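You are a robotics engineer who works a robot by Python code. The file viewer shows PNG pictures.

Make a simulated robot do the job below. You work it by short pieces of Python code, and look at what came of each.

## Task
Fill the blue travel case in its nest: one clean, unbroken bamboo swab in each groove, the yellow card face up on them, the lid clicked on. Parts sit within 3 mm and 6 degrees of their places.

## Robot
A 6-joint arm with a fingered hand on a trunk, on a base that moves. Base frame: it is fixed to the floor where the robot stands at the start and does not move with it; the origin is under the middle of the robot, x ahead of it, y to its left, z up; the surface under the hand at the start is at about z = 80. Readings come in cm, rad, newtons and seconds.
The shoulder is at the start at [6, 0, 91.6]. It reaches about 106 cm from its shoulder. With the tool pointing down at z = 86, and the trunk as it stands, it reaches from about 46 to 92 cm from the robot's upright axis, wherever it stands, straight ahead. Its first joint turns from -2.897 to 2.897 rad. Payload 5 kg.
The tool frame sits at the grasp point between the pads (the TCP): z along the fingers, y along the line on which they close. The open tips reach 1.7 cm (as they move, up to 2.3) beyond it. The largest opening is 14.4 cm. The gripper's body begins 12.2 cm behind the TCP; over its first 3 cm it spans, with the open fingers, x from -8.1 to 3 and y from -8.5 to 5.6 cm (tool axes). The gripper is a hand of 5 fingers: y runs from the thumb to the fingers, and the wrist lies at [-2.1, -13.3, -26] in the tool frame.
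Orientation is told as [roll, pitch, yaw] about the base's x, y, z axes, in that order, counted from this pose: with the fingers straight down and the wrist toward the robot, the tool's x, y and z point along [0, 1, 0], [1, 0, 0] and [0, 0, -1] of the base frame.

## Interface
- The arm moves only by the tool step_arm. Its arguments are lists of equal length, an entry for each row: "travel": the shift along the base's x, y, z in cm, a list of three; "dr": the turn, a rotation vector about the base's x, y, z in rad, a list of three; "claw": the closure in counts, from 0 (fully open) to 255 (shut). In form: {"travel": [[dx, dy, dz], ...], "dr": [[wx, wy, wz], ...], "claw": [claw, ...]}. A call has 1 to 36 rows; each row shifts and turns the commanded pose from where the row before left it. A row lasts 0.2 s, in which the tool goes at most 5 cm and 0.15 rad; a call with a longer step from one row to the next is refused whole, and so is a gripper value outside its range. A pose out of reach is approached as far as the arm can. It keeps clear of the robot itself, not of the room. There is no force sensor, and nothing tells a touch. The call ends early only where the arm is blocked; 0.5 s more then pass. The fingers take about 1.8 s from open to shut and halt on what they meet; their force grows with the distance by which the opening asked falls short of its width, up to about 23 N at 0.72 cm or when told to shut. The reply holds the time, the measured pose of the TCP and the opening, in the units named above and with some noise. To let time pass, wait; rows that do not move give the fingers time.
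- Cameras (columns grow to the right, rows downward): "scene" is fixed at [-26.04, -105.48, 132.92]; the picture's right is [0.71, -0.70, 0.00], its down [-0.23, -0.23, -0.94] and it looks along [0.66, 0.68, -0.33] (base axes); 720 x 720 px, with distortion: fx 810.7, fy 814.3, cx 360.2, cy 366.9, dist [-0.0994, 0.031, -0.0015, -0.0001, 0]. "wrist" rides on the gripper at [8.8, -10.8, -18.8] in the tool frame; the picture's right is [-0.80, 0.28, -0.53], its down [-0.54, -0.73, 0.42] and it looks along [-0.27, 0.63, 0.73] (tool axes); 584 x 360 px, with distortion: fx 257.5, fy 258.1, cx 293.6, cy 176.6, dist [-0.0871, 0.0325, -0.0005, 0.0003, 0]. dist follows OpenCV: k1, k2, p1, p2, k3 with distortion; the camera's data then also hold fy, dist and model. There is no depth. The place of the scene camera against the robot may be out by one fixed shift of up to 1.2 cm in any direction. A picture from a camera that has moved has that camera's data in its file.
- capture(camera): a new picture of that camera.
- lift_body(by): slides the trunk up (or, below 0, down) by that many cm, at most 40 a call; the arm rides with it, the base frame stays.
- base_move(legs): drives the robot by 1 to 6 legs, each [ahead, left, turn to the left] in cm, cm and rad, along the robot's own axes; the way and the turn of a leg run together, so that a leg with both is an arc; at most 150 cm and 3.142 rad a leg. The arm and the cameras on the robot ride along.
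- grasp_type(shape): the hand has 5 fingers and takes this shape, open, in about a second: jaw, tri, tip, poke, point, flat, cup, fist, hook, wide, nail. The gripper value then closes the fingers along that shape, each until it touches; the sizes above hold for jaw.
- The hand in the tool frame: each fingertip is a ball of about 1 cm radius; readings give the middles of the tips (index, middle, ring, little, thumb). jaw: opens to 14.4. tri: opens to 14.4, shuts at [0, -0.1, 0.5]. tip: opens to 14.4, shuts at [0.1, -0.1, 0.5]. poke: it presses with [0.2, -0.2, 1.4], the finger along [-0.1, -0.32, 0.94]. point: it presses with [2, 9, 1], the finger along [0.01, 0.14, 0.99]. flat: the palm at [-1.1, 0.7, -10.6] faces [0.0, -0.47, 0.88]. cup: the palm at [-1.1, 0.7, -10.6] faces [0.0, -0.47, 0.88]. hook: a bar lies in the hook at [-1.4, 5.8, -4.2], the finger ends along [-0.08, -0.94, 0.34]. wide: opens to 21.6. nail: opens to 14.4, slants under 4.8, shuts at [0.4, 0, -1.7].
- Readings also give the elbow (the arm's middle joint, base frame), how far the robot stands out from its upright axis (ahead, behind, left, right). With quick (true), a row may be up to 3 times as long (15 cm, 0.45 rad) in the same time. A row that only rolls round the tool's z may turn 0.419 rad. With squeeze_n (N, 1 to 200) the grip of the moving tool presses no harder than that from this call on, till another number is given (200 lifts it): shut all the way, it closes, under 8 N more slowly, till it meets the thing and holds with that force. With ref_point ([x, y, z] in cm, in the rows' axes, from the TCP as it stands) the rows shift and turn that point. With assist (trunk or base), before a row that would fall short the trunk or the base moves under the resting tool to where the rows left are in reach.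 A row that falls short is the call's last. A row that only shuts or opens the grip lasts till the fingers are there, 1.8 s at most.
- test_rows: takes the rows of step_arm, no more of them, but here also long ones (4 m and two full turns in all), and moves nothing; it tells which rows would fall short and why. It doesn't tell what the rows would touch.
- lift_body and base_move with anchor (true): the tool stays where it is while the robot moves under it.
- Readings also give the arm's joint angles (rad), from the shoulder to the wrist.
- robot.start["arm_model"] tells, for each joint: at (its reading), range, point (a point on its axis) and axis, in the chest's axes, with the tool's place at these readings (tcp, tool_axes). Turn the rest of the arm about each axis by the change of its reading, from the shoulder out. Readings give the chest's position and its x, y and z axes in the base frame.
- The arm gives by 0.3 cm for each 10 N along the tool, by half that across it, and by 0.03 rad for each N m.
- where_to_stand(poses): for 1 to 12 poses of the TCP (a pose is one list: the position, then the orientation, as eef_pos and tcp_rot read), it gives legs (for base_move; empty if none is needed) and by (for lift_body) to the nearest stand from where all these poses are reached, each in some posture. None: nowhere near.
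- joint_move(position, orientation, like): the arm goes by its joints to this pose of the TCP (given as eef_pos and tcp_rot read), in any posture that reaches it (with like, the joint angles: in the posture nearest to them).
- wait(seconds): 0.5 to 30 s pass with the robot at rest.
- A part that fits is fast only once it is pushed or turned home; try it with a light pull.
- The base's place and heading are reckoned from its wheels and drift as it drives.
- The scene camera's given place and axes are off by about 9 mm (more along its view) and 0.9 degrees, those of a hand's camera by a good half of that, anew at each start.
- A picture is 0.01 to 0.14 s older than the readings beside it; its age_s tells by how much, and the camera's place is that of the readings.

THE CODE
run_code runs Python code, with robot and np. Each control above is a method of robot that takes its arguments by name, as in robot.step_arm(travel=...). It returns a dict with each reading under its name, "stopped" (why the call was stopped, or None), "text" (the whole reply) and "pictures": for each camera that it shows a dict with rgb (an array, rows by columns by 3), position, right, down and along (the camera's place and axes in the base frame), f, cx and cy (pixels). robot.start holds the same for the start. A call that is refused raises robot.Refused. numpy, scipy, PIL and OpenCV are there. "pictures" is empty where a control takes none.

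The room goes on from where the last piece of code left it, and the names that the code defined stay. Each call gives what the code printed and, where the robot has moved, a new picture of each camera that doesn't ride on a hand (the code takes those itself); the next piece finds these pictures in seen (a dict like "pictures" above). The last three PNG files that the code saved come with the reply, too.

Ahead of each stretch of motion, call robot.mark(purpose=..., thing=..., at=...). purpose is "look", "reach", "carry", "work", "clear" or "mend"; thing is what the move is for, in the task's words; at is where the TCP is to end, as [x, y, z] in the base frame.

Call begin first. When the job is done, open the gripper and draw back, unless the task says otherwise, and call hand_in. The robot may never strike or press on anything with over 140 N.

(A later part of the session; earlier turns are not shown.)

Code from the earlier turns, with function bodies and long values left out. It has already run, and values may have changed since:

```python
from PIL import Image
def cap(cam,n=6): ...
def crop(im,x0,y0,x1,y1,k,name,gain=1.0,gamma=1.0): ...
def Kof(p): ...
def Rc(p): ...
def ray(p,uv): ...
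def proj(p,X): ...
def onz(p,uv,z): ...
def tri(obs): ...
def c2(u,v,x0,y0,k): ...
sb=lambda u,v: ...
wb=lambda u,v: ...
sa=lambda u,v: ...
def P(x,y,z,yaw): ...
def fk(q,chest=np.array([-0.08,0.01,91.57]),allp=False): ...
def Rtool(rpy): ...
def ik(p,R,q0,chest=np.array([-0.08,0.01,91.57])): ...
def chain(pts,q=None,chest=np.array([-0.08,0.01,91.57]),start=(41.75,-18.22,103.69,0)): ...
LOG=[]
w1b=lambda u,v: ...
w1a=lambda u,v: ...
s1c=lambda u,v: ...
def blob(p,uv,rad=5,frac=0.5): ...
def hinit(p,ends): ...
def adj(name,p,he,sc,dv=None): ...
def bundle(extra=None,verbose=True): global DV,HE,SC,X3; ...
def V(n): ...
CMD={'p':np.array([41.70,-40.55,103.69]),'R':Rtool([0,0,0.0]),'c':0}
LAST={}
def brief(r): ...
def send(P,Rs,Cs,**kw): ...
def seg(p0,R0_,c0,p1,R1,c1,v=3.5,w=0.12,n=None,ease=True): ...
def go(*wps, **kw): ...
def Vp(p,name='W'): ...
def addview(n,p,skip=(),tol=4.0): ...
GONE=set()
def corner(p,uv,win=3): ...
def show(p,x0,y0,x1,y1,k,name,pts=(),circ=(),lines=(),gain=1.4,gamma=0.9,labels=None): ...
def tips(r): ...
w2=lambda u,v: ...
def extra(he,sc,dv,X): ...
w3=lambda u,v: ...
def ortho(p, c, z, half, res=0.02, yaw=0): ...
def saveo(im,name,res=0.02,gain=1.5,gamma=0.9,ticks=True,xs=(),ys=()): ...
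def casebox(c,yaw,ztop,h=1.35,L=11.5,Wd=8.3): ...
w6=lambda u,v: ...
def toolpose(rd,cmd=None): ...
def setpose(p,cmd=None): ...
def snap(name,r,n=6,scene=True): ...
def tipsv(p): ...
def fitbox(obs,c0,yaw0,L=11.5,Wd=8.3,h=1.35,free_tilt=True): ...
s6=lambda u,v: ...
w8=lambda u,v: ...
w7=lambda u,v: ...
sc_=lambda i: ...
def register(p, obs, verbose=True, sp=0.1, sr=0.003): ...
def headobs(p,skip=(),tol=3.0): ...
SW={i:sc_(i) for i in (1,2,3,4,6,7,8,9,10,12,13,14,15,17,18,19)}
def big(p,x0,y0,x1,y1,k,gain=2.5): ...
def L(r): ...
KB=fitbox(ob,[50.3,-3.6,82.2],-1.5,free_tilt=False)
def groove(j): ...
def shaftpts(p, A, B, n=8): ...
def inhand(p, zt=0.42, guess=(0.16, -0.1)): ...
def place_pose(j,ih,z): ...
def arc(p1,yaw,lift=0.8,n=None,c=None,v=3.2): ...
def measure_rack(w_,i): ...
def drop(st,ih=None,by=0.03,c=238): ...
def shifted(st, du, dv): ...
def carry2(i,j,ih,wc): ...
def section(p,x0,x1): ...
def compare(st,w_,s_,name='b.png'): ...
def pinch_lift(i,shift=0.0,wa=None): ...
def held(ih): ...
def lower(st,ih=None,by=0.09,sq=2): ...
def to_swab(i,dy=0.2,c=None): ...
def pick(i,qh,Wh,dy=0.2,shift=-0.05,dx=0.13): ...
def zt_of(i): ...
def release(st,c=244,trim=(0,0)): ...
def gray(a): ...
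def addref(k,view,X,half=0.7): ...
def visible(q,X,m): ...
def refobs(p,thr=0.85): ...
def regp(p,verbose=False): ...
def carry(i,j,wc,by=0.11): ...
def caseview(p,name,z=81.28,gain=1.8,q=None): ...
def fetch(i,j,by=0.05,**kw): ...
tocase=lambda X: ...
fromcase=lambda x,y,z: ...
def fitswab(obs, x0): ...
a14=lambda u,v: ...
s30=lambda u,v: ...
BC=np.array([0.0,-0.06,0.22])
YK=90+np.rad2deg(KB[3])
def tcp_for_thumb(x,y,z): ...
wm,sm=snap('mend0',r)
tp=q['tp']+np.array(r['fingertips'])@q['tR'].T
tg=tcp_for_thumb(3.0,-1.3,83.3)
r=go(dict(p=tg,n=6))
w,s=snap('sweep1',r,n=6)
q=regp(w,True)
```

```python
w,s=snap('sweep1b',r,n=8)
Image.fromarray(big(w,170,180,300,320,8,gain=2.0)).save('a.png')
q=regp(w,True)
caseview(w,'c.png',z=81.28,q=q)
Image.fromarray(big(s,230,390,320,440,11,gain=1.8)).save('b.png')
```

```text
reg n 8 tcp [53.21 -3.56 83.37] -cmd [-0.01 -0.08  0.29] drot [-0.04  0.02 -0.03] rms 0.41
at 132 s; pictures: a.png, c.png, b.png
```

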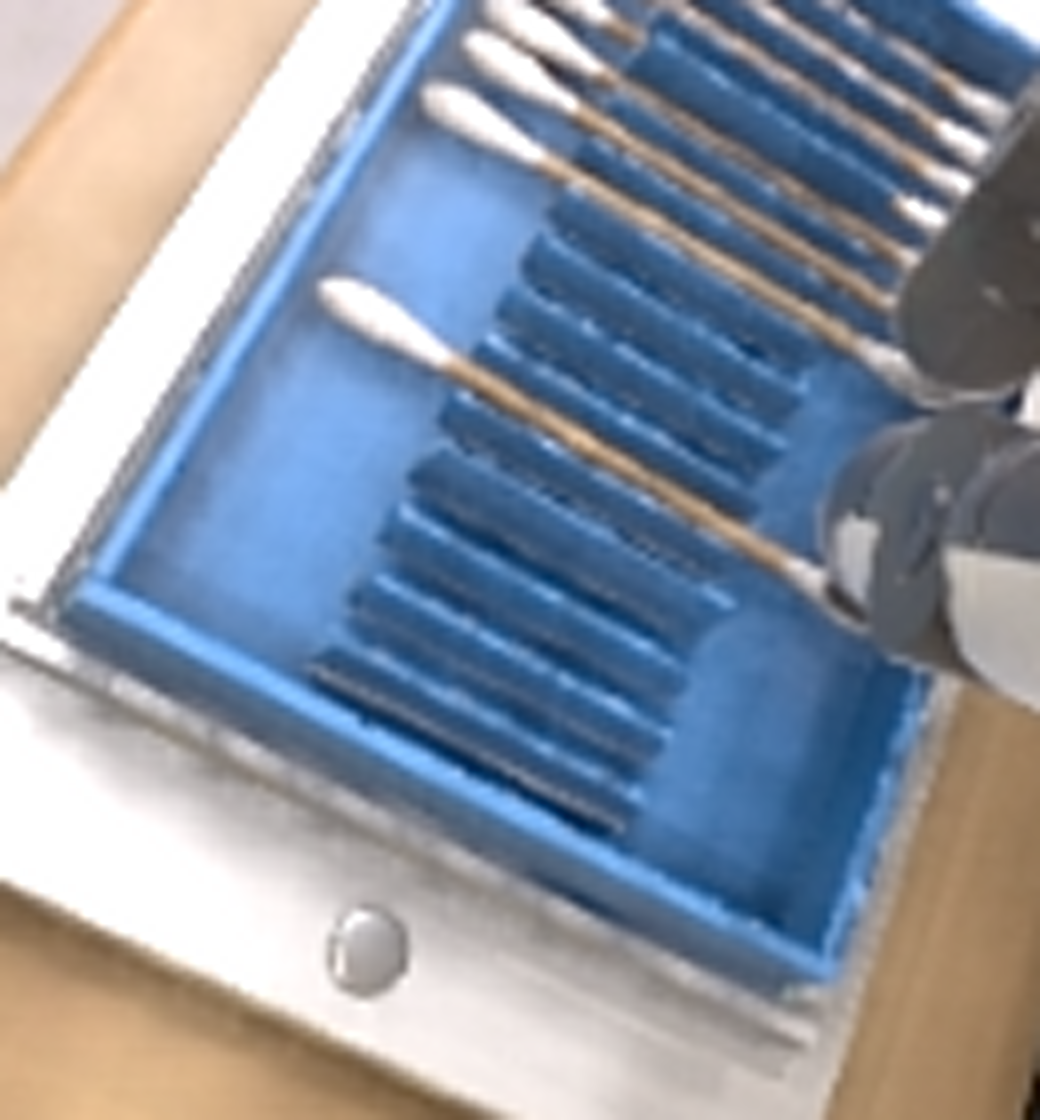

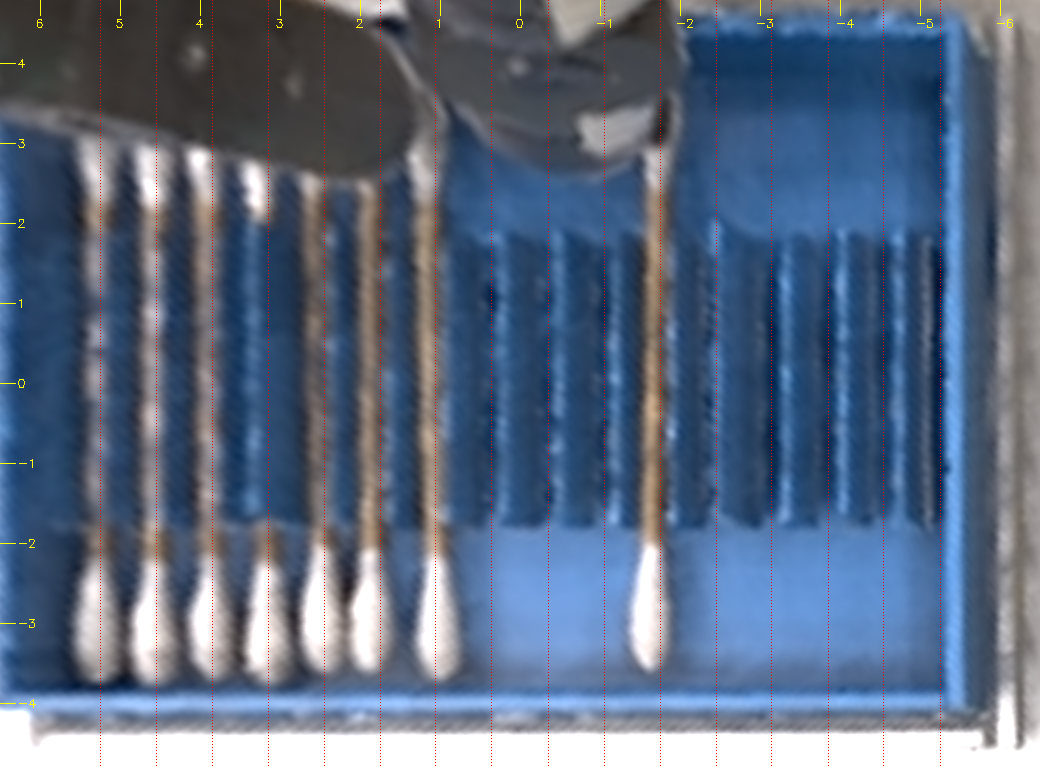

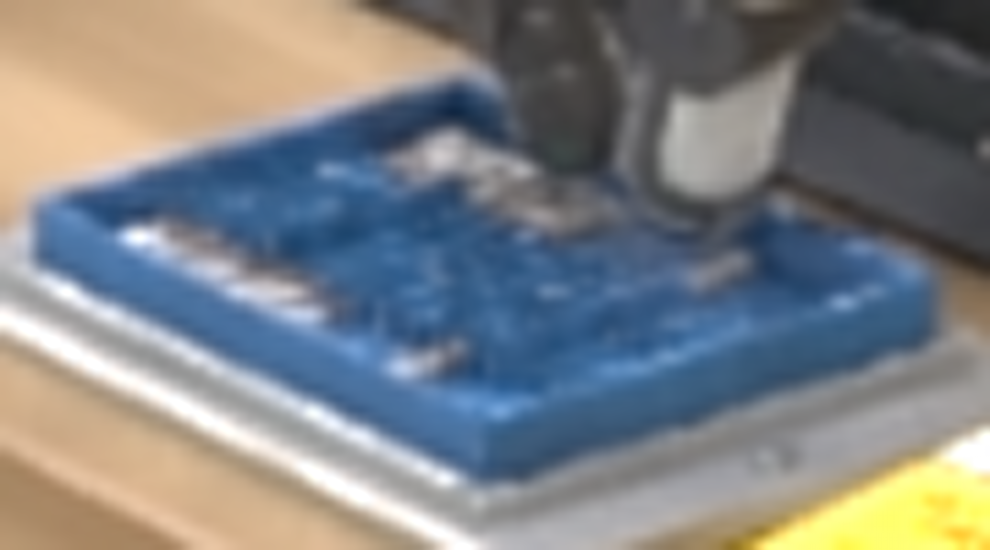

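```python
print(GONE)
def to_swab2(i,dy,c,up=0.0):
    line=62.64+(sc_(i)[1]-15.87)*(62.64-61.77)/43.2
    tgt=np.array([line+0.13,SW[i][1]+dy,83.9])
    robot.mark(purpose='reach',thing='bamboo swab',at=[round(tgt[0],2),round(tgt[1],2),82.25])
    p0=CMD['p'].copy();c0=CMD['c']
    if up:
        CMD['p']=p0+[0,0,up]
        P,Rs,Cs=arc(tgt,84.5,lift=0.8,c=c); CMD['p']=p0
        P=[p0+[0,0,up]]+list(P);Rs=[CMD['R']]+list(Rs);Cs=[c0]+list(Cs)
    else:
        P,Rs,Cs=arc(tgt,84.5,lift=1.4,c=c)
        P[0]=P[0]*[0.4,0.4,1]+CMD['p']*[0.6,0.6,0]+[0,0,0.3]
    print(np.round(P,2).tolist(),Cs)
    r=send(P,Rs,Cs); print(L(r))
    w_,_=snap('hover_s%d'%i,r,n=4,scene=False); return w_
GONE.add(9)
Wh=to_swab2(10,0.42,239,up=1.1)
qh=measure_rack(Wh,10)
Image.fromarray(big(Wh,120,100,420,360,4)).save('a.png')
```

```text
{1, 2, 3, 4, 6, 7, 8, 9}
[[53.22, -3.48, 84.18], [55.99, -4.04, 84.77], [59.57, -4.75, 84.66], [62.34, -5.31, 83.9]] [244, np.float64(242.33333333333334), np.float64(240.66666666666666), np.float64(239.0)]
t 133.5 pos [62.36, -5.51, 84.15] rot [0.007, 0.0, 1.471] w 0.98 stop None | cmd [62.34 -5.31 83.9 ] [0.0, 0.0, 1.475]
(array([0.26, 1.37, 0.6 ]), array([-0.01, -1.48,  0.36]), np.float64(2.85))
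reg n 5 tcp [62.31 -5.49 84.12] -cmd [-0.02 -0.18  0.22] drot [-0.01 -0.04 -0.03] rms 0.21
  s10f [-0.04 -0.03]
at 134 s; pictures: scene, a.png
```

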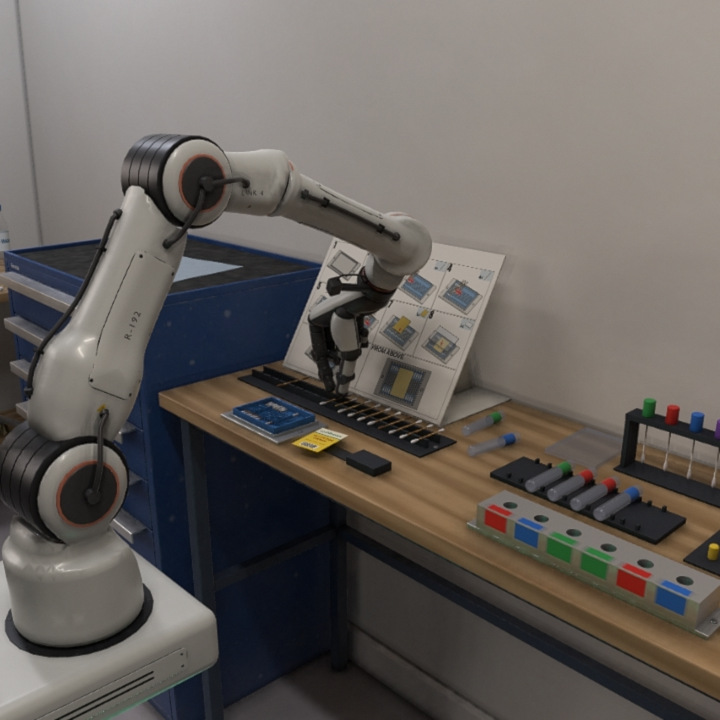

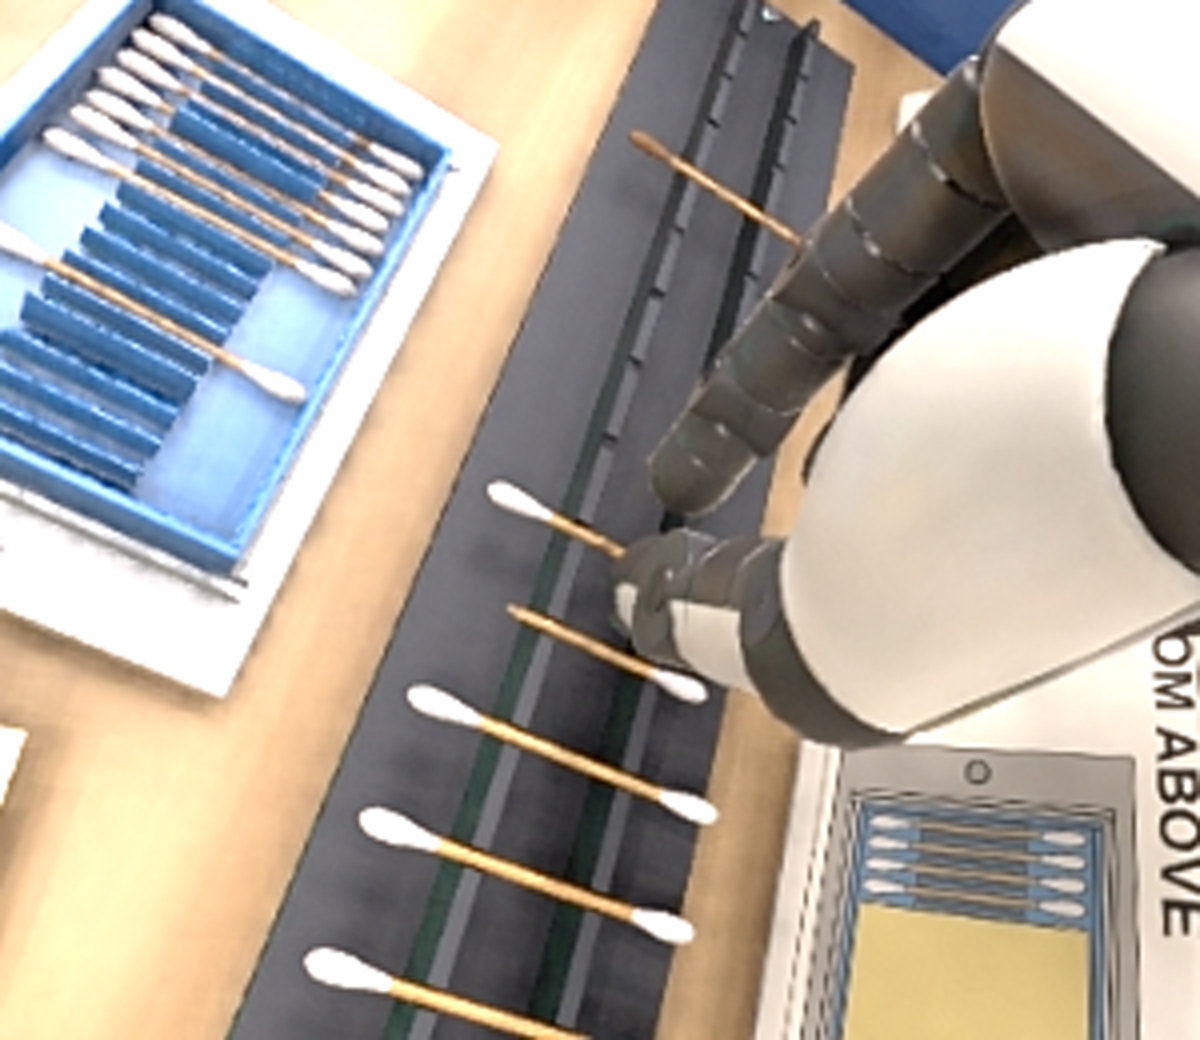

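```python
def descend(i,dy,dx=0.13,h=0.36):
    line=62.64+(sc_(i)[1]-15.87)*(62.64-61.77)/43.2
    b=qh['tp']-Wh['cmd'][0]
    bz=float(np.clip(0.5*b[2]+0.5*0.2,0.1,0.3)); by=float(np.clip(0.4*b[1]+0.6*-0.05,-0.15,0.05))
    tgt=np.array([line+dx,sc_(i)[1]+dy-by,81.93+h-bz])
    robot.mark(purpose='reach',thing='bamboo swab',at=tgt.round(2).tolist())
    r=go(dict(p=tgt+[0,0,1.2],n=1),dict(p=tgt,n=3),squeeze_n=4); print(L(r))
    wa,_=snap('at_s%d'%i,r,n=4,scene=False)
    ho=headobs(wa,skip=('s%df'%i,'s%db'%i))
    if len(ho)<3: ho=headobs(wa)+refobs(wa)
    e=register(wa,ho,verbose=True)['tp']-[line,sc_(i)[1],81.93]; print('tcp-swab',e,len(ho))
    return wa,e
def pinch2(i,shift,wa):
    r=go(dict(p=CMD['p']+[0,shift,0.0],c=255,n=1),dict(n=3),squeeze_n=4); print(L(r))
    wb_,_=snap('pinch_s%d'%i,r,n=2,scene=False)
    robot.mark(purpose='carry',thing='bamboo swab',at=(CMD['p']+[0,0,2]).round(2).tolist())
    r=go(dict(p=CMD['p']+[0,0,0.4],n=1),dict(p=CMD['p']+[0,0,2.1],n=2,ease=False),squeeze_n=2); print(L(r))
    wc,sc2=snap('lift_s%d'%i,r,n=4)
    Image.fromarray(np.hstack([big(p,235,170,335,290,5) for p in(wa,wb_,wc)])).save('a.png')
    ih=inhand(wc);print(ih)
    return ih,wc,sc2
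print(SW[10],sc_(10))
# history of earlier pinches
for n_,w_,s_ in LOG:
    if n_.startswith(('pinch_s','lift_s','hover_g','low_g')): print(n_, np.round(w_['read']['fingertips'][0],2),np.round(w_['read']['fingertips'][4],2), round(float(np.linalg.norm(np.array(w_['read']['fingertips'][0])-w_['read']['fingertips'][4])),2))
wa,e=descend(10,0.40)
Image.fromarray(big(wa,215,150,355,310,6)).save('a.png')
```

```text
[62.2  -5.73 81.93] [62.2  -5.73 81.93]
pinch_s2 [0.15 0.78 0.47] [-0.01 -1.19  0.45] 1.98
lift_s2 [0.12 0.91 0.52] [ 0.   -1.1   0.48] 2.01
hover_g2 [0.19 0.99 0.61] [ 0.   -1.1   0.48] 2.1
pinch_s3 [0.16 0.79 0.52] [-0.04 -1.18  0.51] 1.98
lift_s3 [0.08 0.95 0.59] [ 0.02 -1.05  0.42] 2.01
hover_g3 [0.08 0.95 0.59] [ 0.01 -1.01  0.44] 1.97
pinch_s4 [0.26 0.83 0.53] [-0.03 -1.19  0.44] 2.04
lift_s4 [0.2  0.91 0.51] [ 0.04 -1.04  0.36] 1.96
hover_g4 [0.2  0.91 0.51] [ 0.04 -1.04  0.36] 1.96
pinch_s6 [0.19 0.78 0.6 ] [-0.02 -1.05  0.51] 1.84
lift_s6 [0.19 0.78 0.6 ] [-0.08 -1.19  0.38] 2.0
hover_g5 [0.19 0.88 0.63] [ 0.18 -1.13  0.37] 2.03
pinch_s7 [0.29 0.89 0.6 ] [ 0.05 -1.05  0.49] 1.96
lift_s7 [0.17 0.72 0.53] [ 0.02 -0.71  0.42] 1.44
pinch_s7 [0.19 0.49 0.55] [ 0.04 -1.32  0.48] 1.82
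lift_s7 [0.31 0.42 0.53] [ 0.02 -1.1   0.39] 1.55
pinch_s7 [0.23 0.91 0.51] [ 0.   -1.12  0.38] 2.05
lift_s7 [0.21 1.   0.57] [ 0.01 -1.02  0.44] 2.03
hover_g5 [0.21 1.   0.57] [ 0.01 -1.02  0.44] 2.03
low_g5 [0.14 1.11 0.64] [ 0.01 -1.02  0.44] 2.14
pinch_s8 [0.26 0.95 0.62] [ 0.03 -1.13  0.41] 2.1
lift_s8 [0.24 0.77 0.66] [ 0.03 -1.13  0.41] 1.93
hover_g7 [0.24 0.77 0.66] [ 0.03 -1.13  0.41] 1.93
low_g7 [0.15 0.93 0.56] [ 0.03 -1.13  0.41] 2.07
pinch_s9 [0.19 0.77 0.73] [ 0.02 -1.06  0.52] 1.85
lift_s9 [0.19 0.77 0.73] [ 0.02 -1.06  0.52] 1.85
hover_g8 [0.19 0.77 0.73] [ 0.01 -0.92  0.49] 1.72
low_g8 [0.31 0.49 0.57] [ 0.01 -1.06  0.5 ] 1.58
t 134.8 pos [62.21, -5.37, 82.32] rot [0.005, 0.0, 1.471] w 0.98 stop None | cmd [62.34 -5.22 82.08] [0.0, 0.0, 1.475]
(array([0.26, 1.37, 0.6 ]), array([-0.03, -1.61,  0.34]), np.float64(2.98))
reg n 4 tcp [62.3  -5.27 82.3 ] -cmd [-0.03 -0.05  0.22] drot [-0.02 -0.05  0.01] rms 0.29
tcp-swab [0.1  0.45 0.37] 4
at 135 s; pictures: scene, a.png
```

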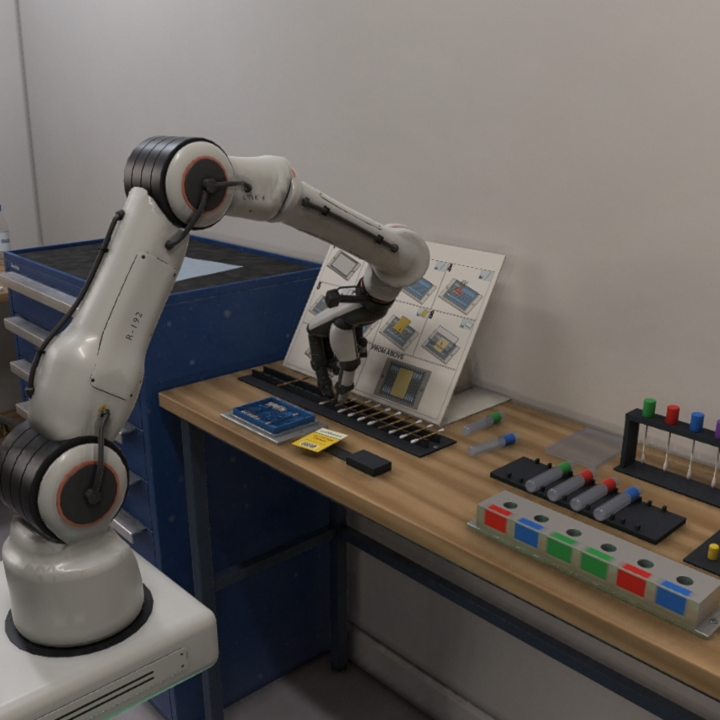

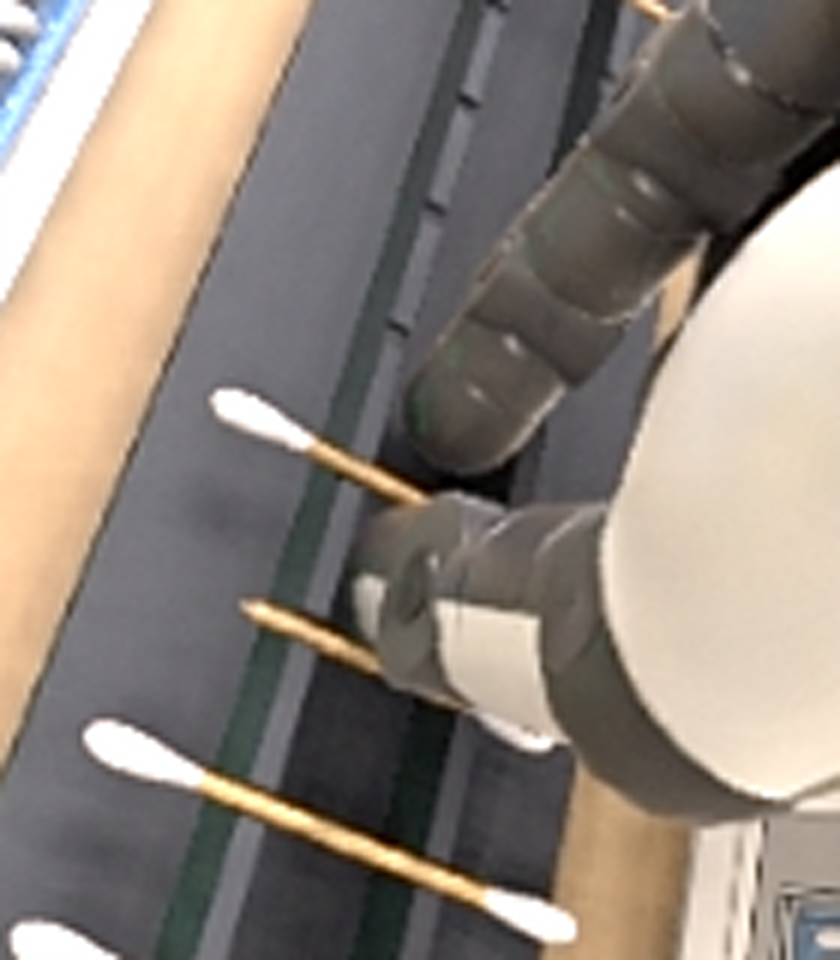

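```python
ih,wc,sc2=pinch2(10,-0.22,wa)
print(held(ih))
```

```text
t 136.2 pos [62.37, -5.6, 82.43] rot [0.005, 0.0, 1.471] w 0.0 stop None | cmd [62.34 -5.44 82.08] [0.0, 0.0, 1.475]
(array([0.2 , 0.92, 0.51]), array([-0.01, -1.13,  0.48]), np.float64(2.05))
t 137.3 pos [62.29, -5.55, 84.26] rot [0.002, 0.0, 1.472] w 0.0 stop None | cmd [62.34 -5.44 84.18] [0.0, 0.0, 1.475]
(array([0.2 , 0.92, 0.51]), array([-0.05, -1.09,  0.38]), np.float64(2.01))
{'c': array([ 0.13, -0.07,  0.42]), 'ax': array([ 1.  , -0.07,  0.  ]), 'head': array([ 3.17, -0.3 ,  0.42]), 'uv': array([257.81, 215.73]), 'ang': np.float64(-4.27637811080799), 'n': 8}
True
at 137 s; pictures: scene, a.png
```

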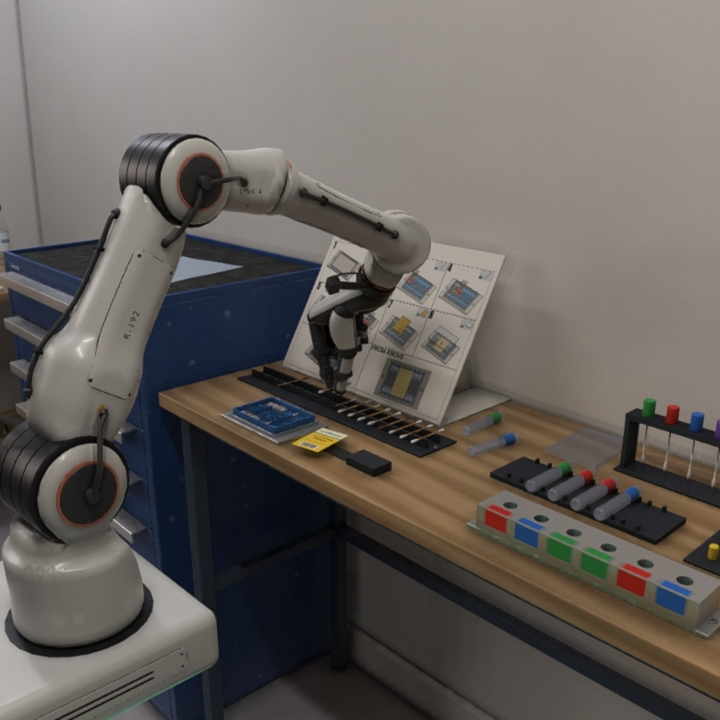

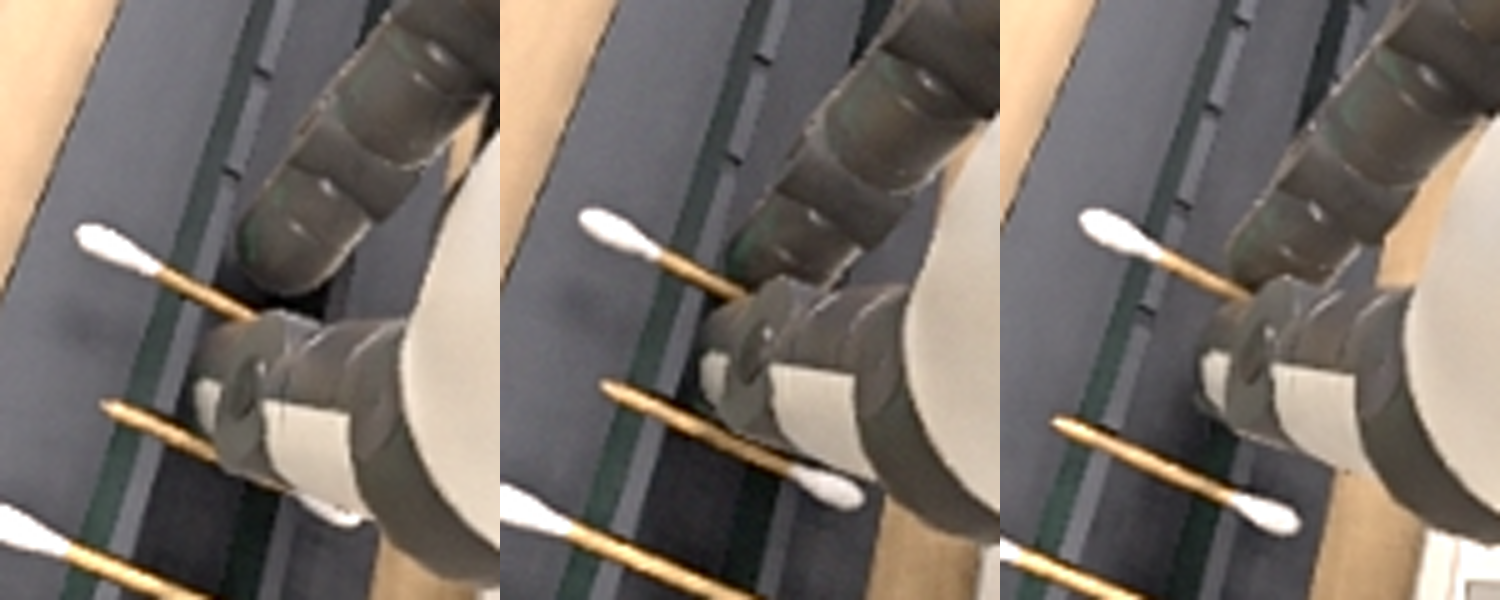

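```python
st=carry(10,8,wc,by=0.11); _=lower(st,by=0.05)
```

```text
zt 0.38 c [ 0.15 -0.1   0.38] ang -4.3
t 138.6 pos [50.43, -2.98, 84.37] rot [-0.002, 0.0, 1.472] w 0.0 stop None | cmd [50.41 -3.03 84.2 ] [0.0, 0.0, 1.473]
(array([0.2 , 0.98, 0.61]), array([-0.05, -1.09,  0.38]), np.float64(2.07))
reg n 6 tcp [50.44 -3.02 84.37] -cmd [0.03 0.02 0.17] drot [-0.04  0.01 -0.07] rms 0.43
swab-groove [0.06 0.13]
corr [-0.06 -0.08] 0.1
t 139.3 pos [50.39, -3.12, 83.4] rot [0.004, 0.002, 1.471] w 0.0 stop None | cmd [50.36 -3.1  83.22] [0.0, 0.0, 1.473]
(array([0.2 , 0.98, 0.61]), array([-0.05, -1.09,  0.38]), np.float64(2.07))
reg n 6 tcp [50.43 -3.13 83.42] -cmd [ 0.07 -0.03  0.2 ] drot [ 0.01  0.07 -0.05] rms 0.46
swab-groove [0.05 0.02 1.65]
at 139 s; pictures: scene, b.png
```

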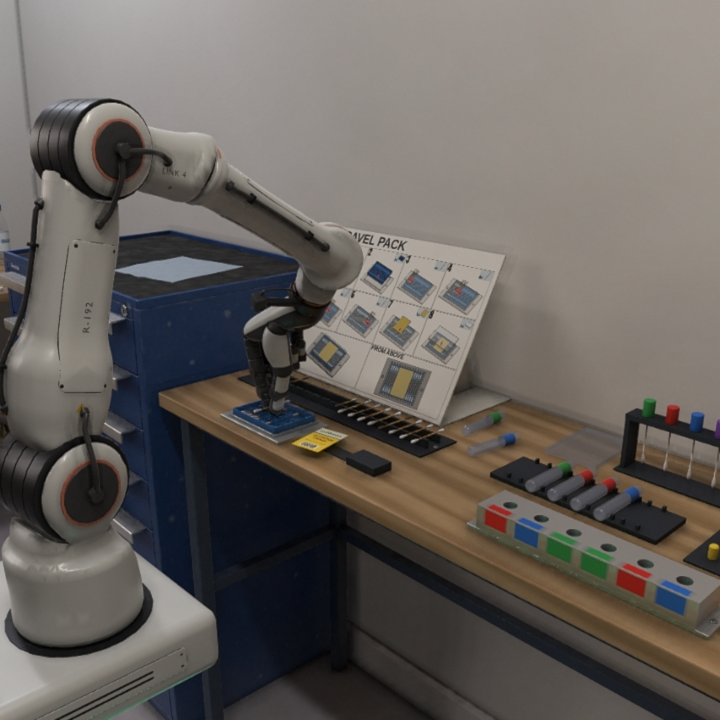

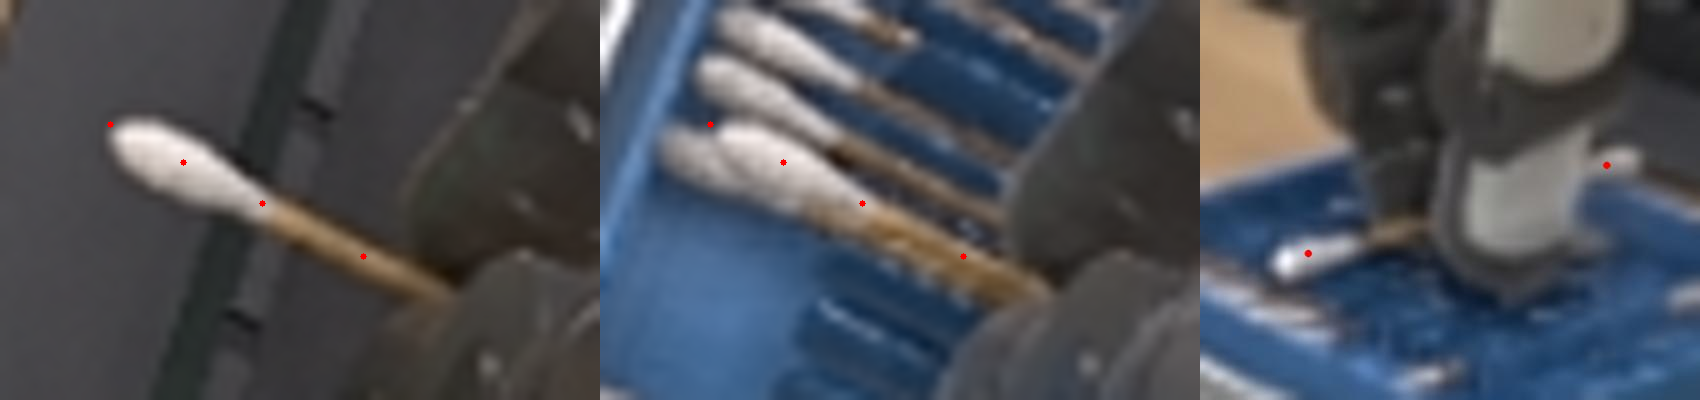

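```python
_=release(st,c=244)
```

```text
t 140.6 pos [50.38, -3.11, 83.43] rot [0.004, 0.002, 1.471] w 0.49 stop None | cmd [50.36 -3.1  83.22] [0.0, 0.0, 1.473]
(array([0.16, 1.36, 0.57]), array([ 0.01, -1.49,  0.51]), np.float64(2.85))
at 141 s; pictures: scene, c.png
```

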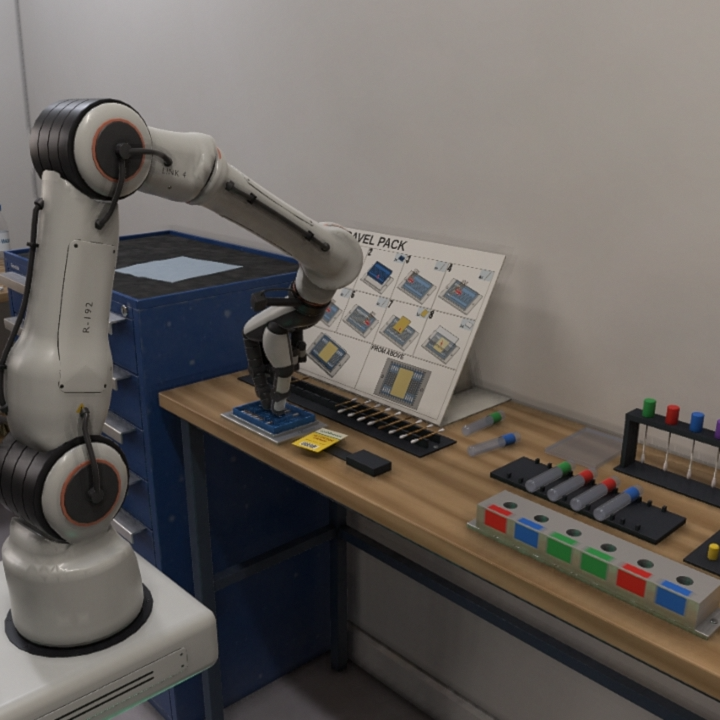

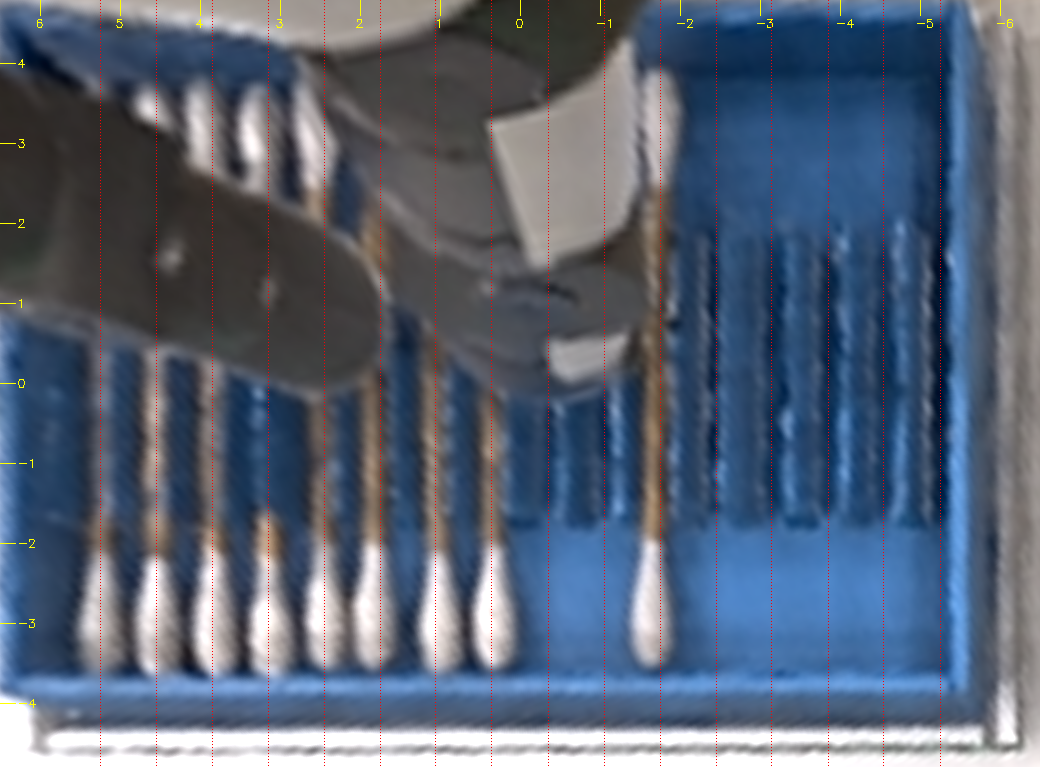

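```python
for n_,w_,s_ in LOG:
    if n_.startswith(('at_s','pinch_s')):
        i_=int(n_.split('_s')[1])
        try:
            ho=headobs(w_,skip=('s%df'%i_,'s%db'%i_))
            e_=register(w_,ho,verbose=False)['tp']-sc_(i_) if len(ho)>=2 else None
        except Exception as ex: e_=None
        print(n_, 'cmd-swab',(w_['cmd'][0]-sc_(i_)).round(2), 'reg',e_, np.round(w_['read']['fingertips'][0],2),np.round(w_['read']['fingertips'][4],2), w_['read']['width'])
Wh=to_swab2(12,0.12,244)
qh=measure_rack(Wh,12)
Image.fromarray(big(Wh,120,100,420,360,4)).save('a.png')
```

```text
at_s2 cmd-swab [0.16 0.46 0.31] reg None [0.18 1.45 0.64] [-0.03 -1.66  0.44] 0.95
pinch_s2 cmd-swab [0.16 0.26 0.34] reg None [0.15 0.78 0.47] [-0.01 -1.19  0.45] 0.02
at_s3 cmd-swab [0.23 0.52 0.3 ] reg None [0.09 1.59 0.56] [ 0.05 -1.57  0.4 ] 0.93
pinch_s3 cmd-swab [0.23 0.32 0.33] reg None [0.16 0.79 0.52] [-0.04 -1.18  0.51] 0.0
at_s4 cmd-swab [0.17 0.45 0.27] reg None [0.06 1.47 0.55] [-0.13 -1.54  0.3 ] 0.91
pinch_s4 cmd-swab [0.17 0.25 0.3 ] reg None [0.26 0.83 0.53] [-0.03 -1.19  0.44] 0.08
at_s6 cmd-swab [0.17 0.1  0.27] reg None [0.25 1.18 0.53] [-0.03 -1.3   0.36] 0.66
pinch_s6 cmd-swab [0.17 0.14 0.3 ] reg None [0.19 0.78 0.6 ] [-0.02 -1.05  0.51] 0.03
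at_s7 cmd-swab [0.21 0.43 0.27] reg None [0.09 1.48 0.61] [ 0.02 -1.55  0.48] 0.86
pinch_s7 cmd-swab [0.21 0.21 0.3 ] reg None [0.29 0.89 0.6 ] [ 0.05 -1.05  0.49] 0.01
at_s7 cmd-swab [0.11 0.42 0.22] reg None [0.1  1.51 0.57] [ 0.02 -1.64  0.42] 0.95
pinch_s7 cmd-swab [0.11 0.22 0.25] reg None [0.19 0.49 0.55] [ 0.04 -1.32  0.48] 0.03
at_s7 cmd-swab [0.13 0.44 0.34] reg None [0.12 1.49 0.62] [-0.02 -1.56  0.45] 0.87
at_s7 cmd-swab [0.08 0.44 0.14] reg None [0.12 1.49 0.62] [ 0.01 -1.42  0.4 ] 0.88
pinch_s7 cmd-swab [0.08 0.27 0.14] reg None [0.23 0.91 0.51] [ 0.   -1.12  0.38] 0.03
at_s8 cmd-swab [0.12 0.19 0.11] reg None [0.21 1.38 0.66] [-0.03 -1.38  0.42] 0.46
pinch_s8 cmd-swab [0.12 0.14 0.11] reg None [0.26 0.95 0.62] [ 0.03 -1.13  0.41] 0.02
at_s9 cmd-swab [0.12 0.2  0.15] reg [0.11 0.16 0.35] [0.22 1.24 0.53] [-0.02 -1.42  0.4 ] 0.66
at_s9 cmd-swab [0.12 0.2  0.01] reg [0.12 0.19 0.25] [0.22 1.24 0.53] [-0.02 -1.42  0.4 ] 0.75
pinch_s9 cmd-swab [0.12 0.15 0.01] reg [0.11 0.06 0.25] [0.19 0.77 0.73] [ 0.02 -1.06  0.52] 0.02
at_s10 cmd-swab [0.14 0.5  0.15] reg [0.11 0.45 0.37] [0.26 1.37 0.6 ] [-0.03 -1.61  0.34] 0.98
pinch_s10 cmd-swab [0.14 0.28 0.15] reg [0.13 0.16 0.38] [0.2  0.92 0.51] [-0.01 -1.13  0.48] 0.0
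[[51.13, -3.57, 84.39], [54.88, -5.88, 84.8], [57.71, -7.63, 84.96], [60.32, -9.23, 84.55], [62.24, -10.41, 83.9]] [np.float64(244.0), np.float64(244.0), np.float64(244.0), np.float64(244.0), np.float64(244.0)]
t 142.7 pos [62.2, -10.35, 84.28] rot [0.004, 0.002, 1.471] w 0.49 stop None | cmd [ 62.24 -10.41  83.9 ] [0.0, 0.0, 1.475]
(array([0.16, 1.36, 0.57]), array([ 0.01, -1.49,  0.51]), np.float64(2.85))
reg n 5 tcp [ 62.16 -10.32  84.23] -cmd [-0.08  0.09  0.33] drot [-0.02 -0.04  0.03] rms 0.22
  s12f [-0.1   0.05]
  s13f [ 0.02 -0.01]
at 143 s; pictures: scene, a.png
```

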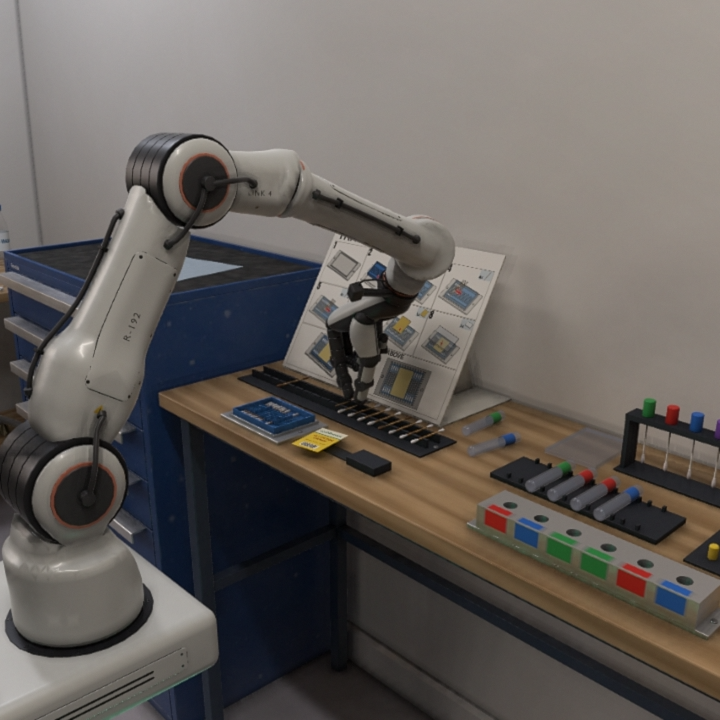

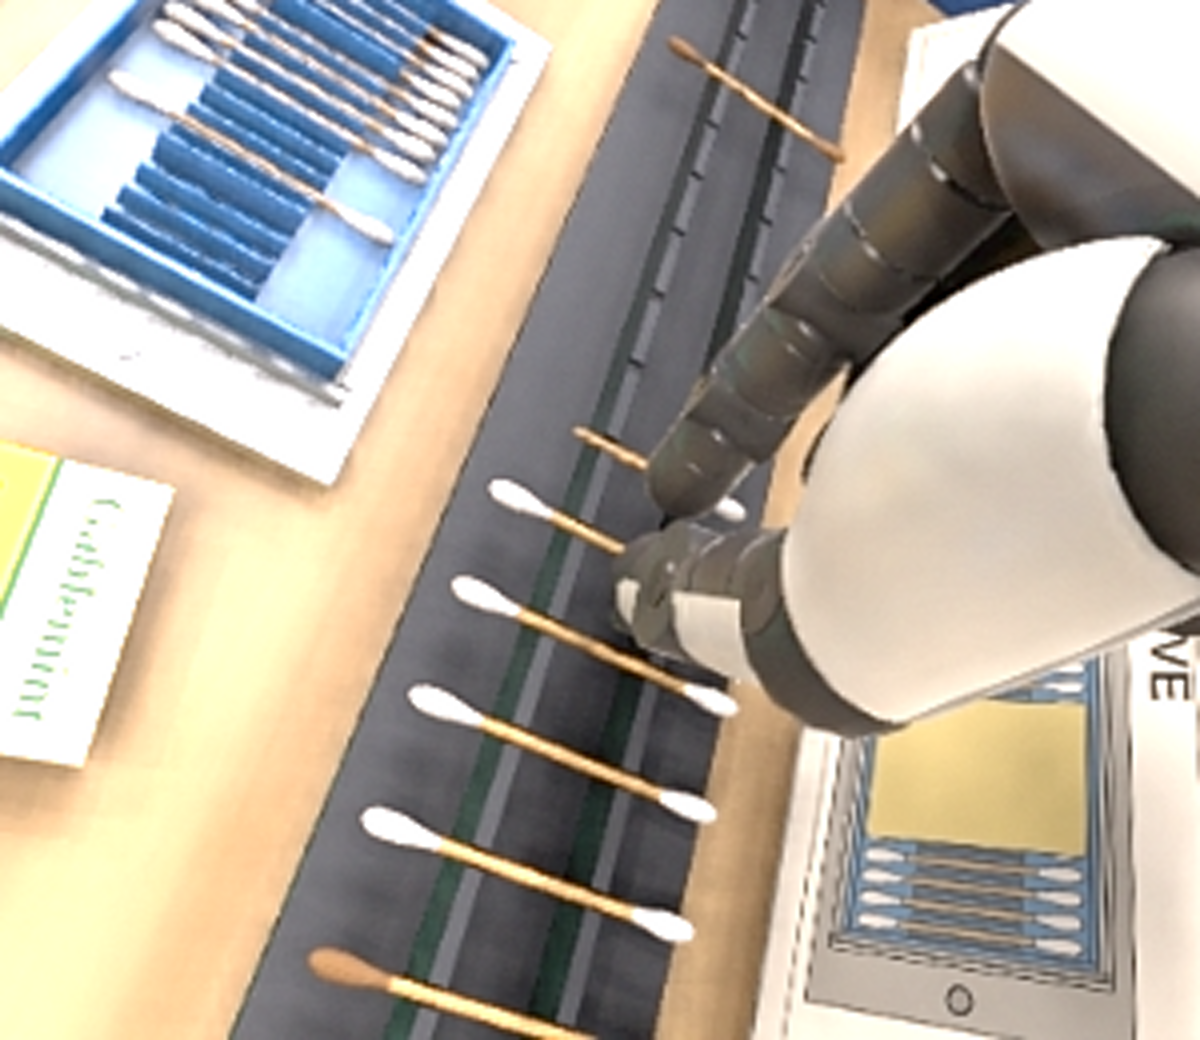

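```python
def descend(i,dy,dx=0.13,h=0.36):
    line=62.64+(sc_(i)[1]-15.87)*(62.64-61.77)/43.2
    b=qh['tp']-Wh['cmd'][0]
    bz=0.21+float(np.clip(0.15*(b[2]-0.22),-0.02,0.02)); by=float(np.clip(0.15*b[1]-0.035,-0.08,0.0))
    tgt=np.array([line+dx,sc_(i)[1]+dy-by,81.93+h-bz])
    robot.mark(purpose='reach',thing='bamboo swab',at=tgt.round(2).tolist())
    r=go(dict(p=tgt+[0,0,1.2],n=1),dict(p=tgt,n=3),squeeze_n=4); print(L(r))
    wa,_=snap('at_s%d'%i,r,n=4,scene=False)
    ho=headobs(wa,skip=('s%df'%i,'s%db'%i))
    if len(ho)<3: ho=headobs(wa)+refobs(wa)
    e=register(wa,ho,verbose=True)['tp']-[line,sc_(i)[1],81.93]; print('tcp-swab',e,len(ho))
    return wa,e
wa,e=descend(12,0.10)
Image.fromarray(big(wa,215,150,355,310,6)).save('a.png')
```

```text
t 144.0 pos [62.25, -10.56, 82.37] rot [0.004, 0.001, 1.471] w 0.61 stop None | cmd [ 62.24 -10.41  82.06] [0.0, 0.0, 1.475]
(array([0.25, 1.15, 0.52]), array([ 0.  , -1.28,  0.43]), np.float64(2.43))
reg n 5 tcp [ 62.21 -10.39  82.42] -cmd [-0.03  0.01  0.35] drot [0.   0.   0.01] rms 0.26
tcp-swab [0.1  0.14 0.49] 5
at 144 s; pictures: scene, a.png
```

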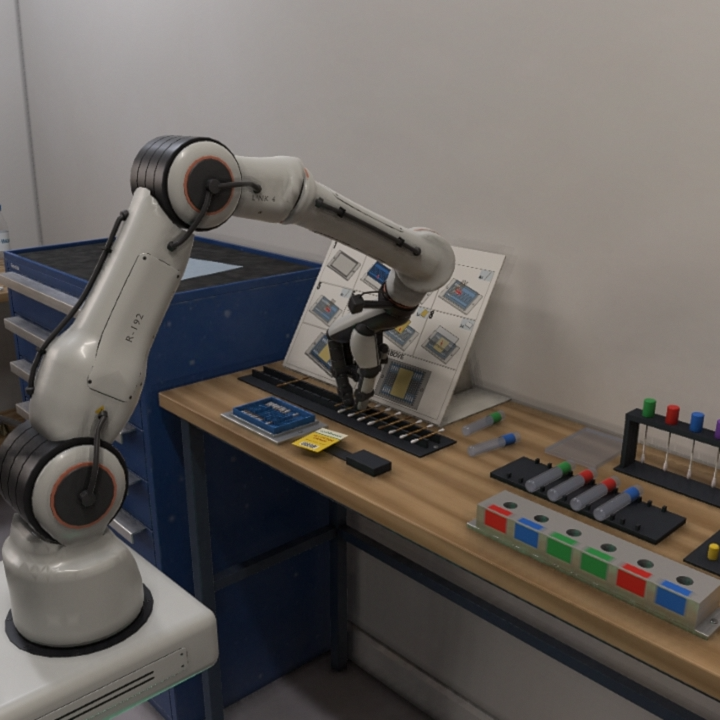

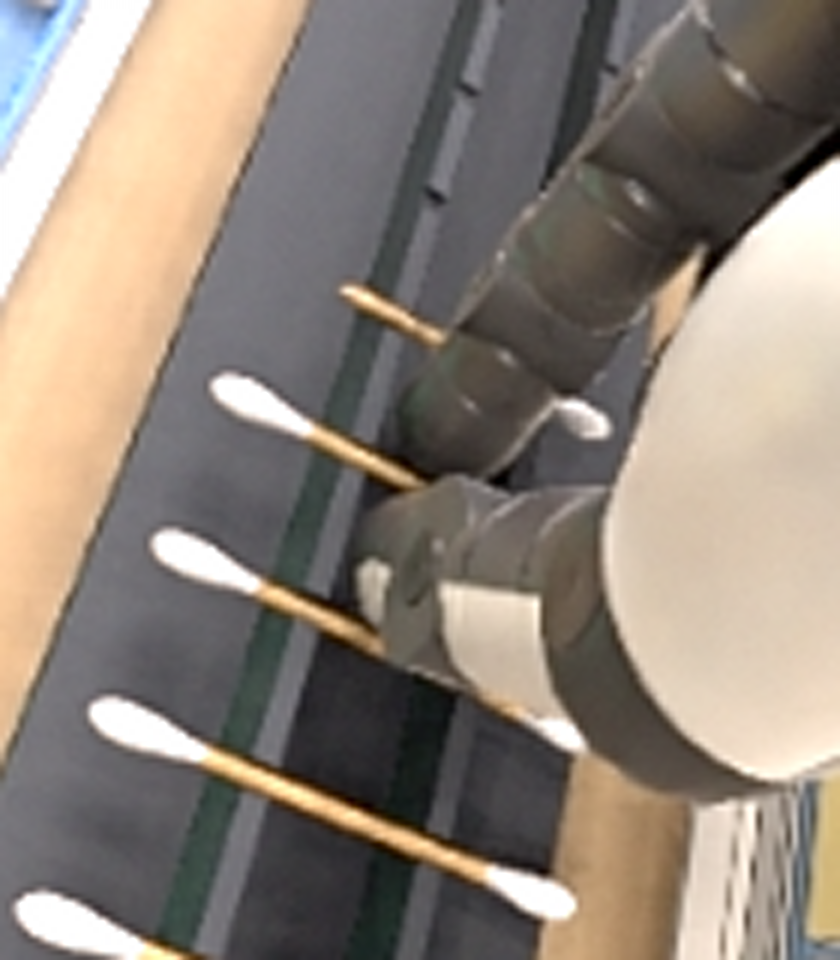

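```python
def restep(i,dz,dyy=0.0):
    line=62.64+(sc_(i)[1]-15.87)*(62.64-61.77)/43.2
    r=go(dict(p=CMD['p']+[0,dyy,dz],n=1)); print(L(r))
    wa,_=snap('at_s%d'%i,r,n=4,scene=False)
    ho=headobs(wa,skip=('s%df'%i,'s%db'%i))
    if len(ho)<3: ho=headobs(wa)+refobs(wa)
    e=register(wa,ho,verbose=True)['tp']-[line,sc_(i)[1],81.93]; print('tcp-swab',e,len(ho))
    return wa,e
wa,e=restep(12,-0.13)
Image.fromarray(big(wa,215,150,355,310,6)).save('a.png')
```

```text
t 144.7 pos [62.18, -10.41, 82.34] rot [0.002, 0.001, 1.471] w 0.7 stop None | cmd [ 62.24 -10.41  81.93] [0.0, 0.0, 1.475]
(array([0.2 , 1.1 , 0.64]), array([-0.07, -1.35,  0.39]), np.float64(2.45))
reg n 5 tcp [ 62.21 -10.34  82.33] -cmd [-0.02  0.07  0.4 ] drot [-0.01  0.01  0.01] rms 0.29
tcp-swab [0.11 0.19 0.4 ] 5
at 145 s; pictures: scene, a.png
```

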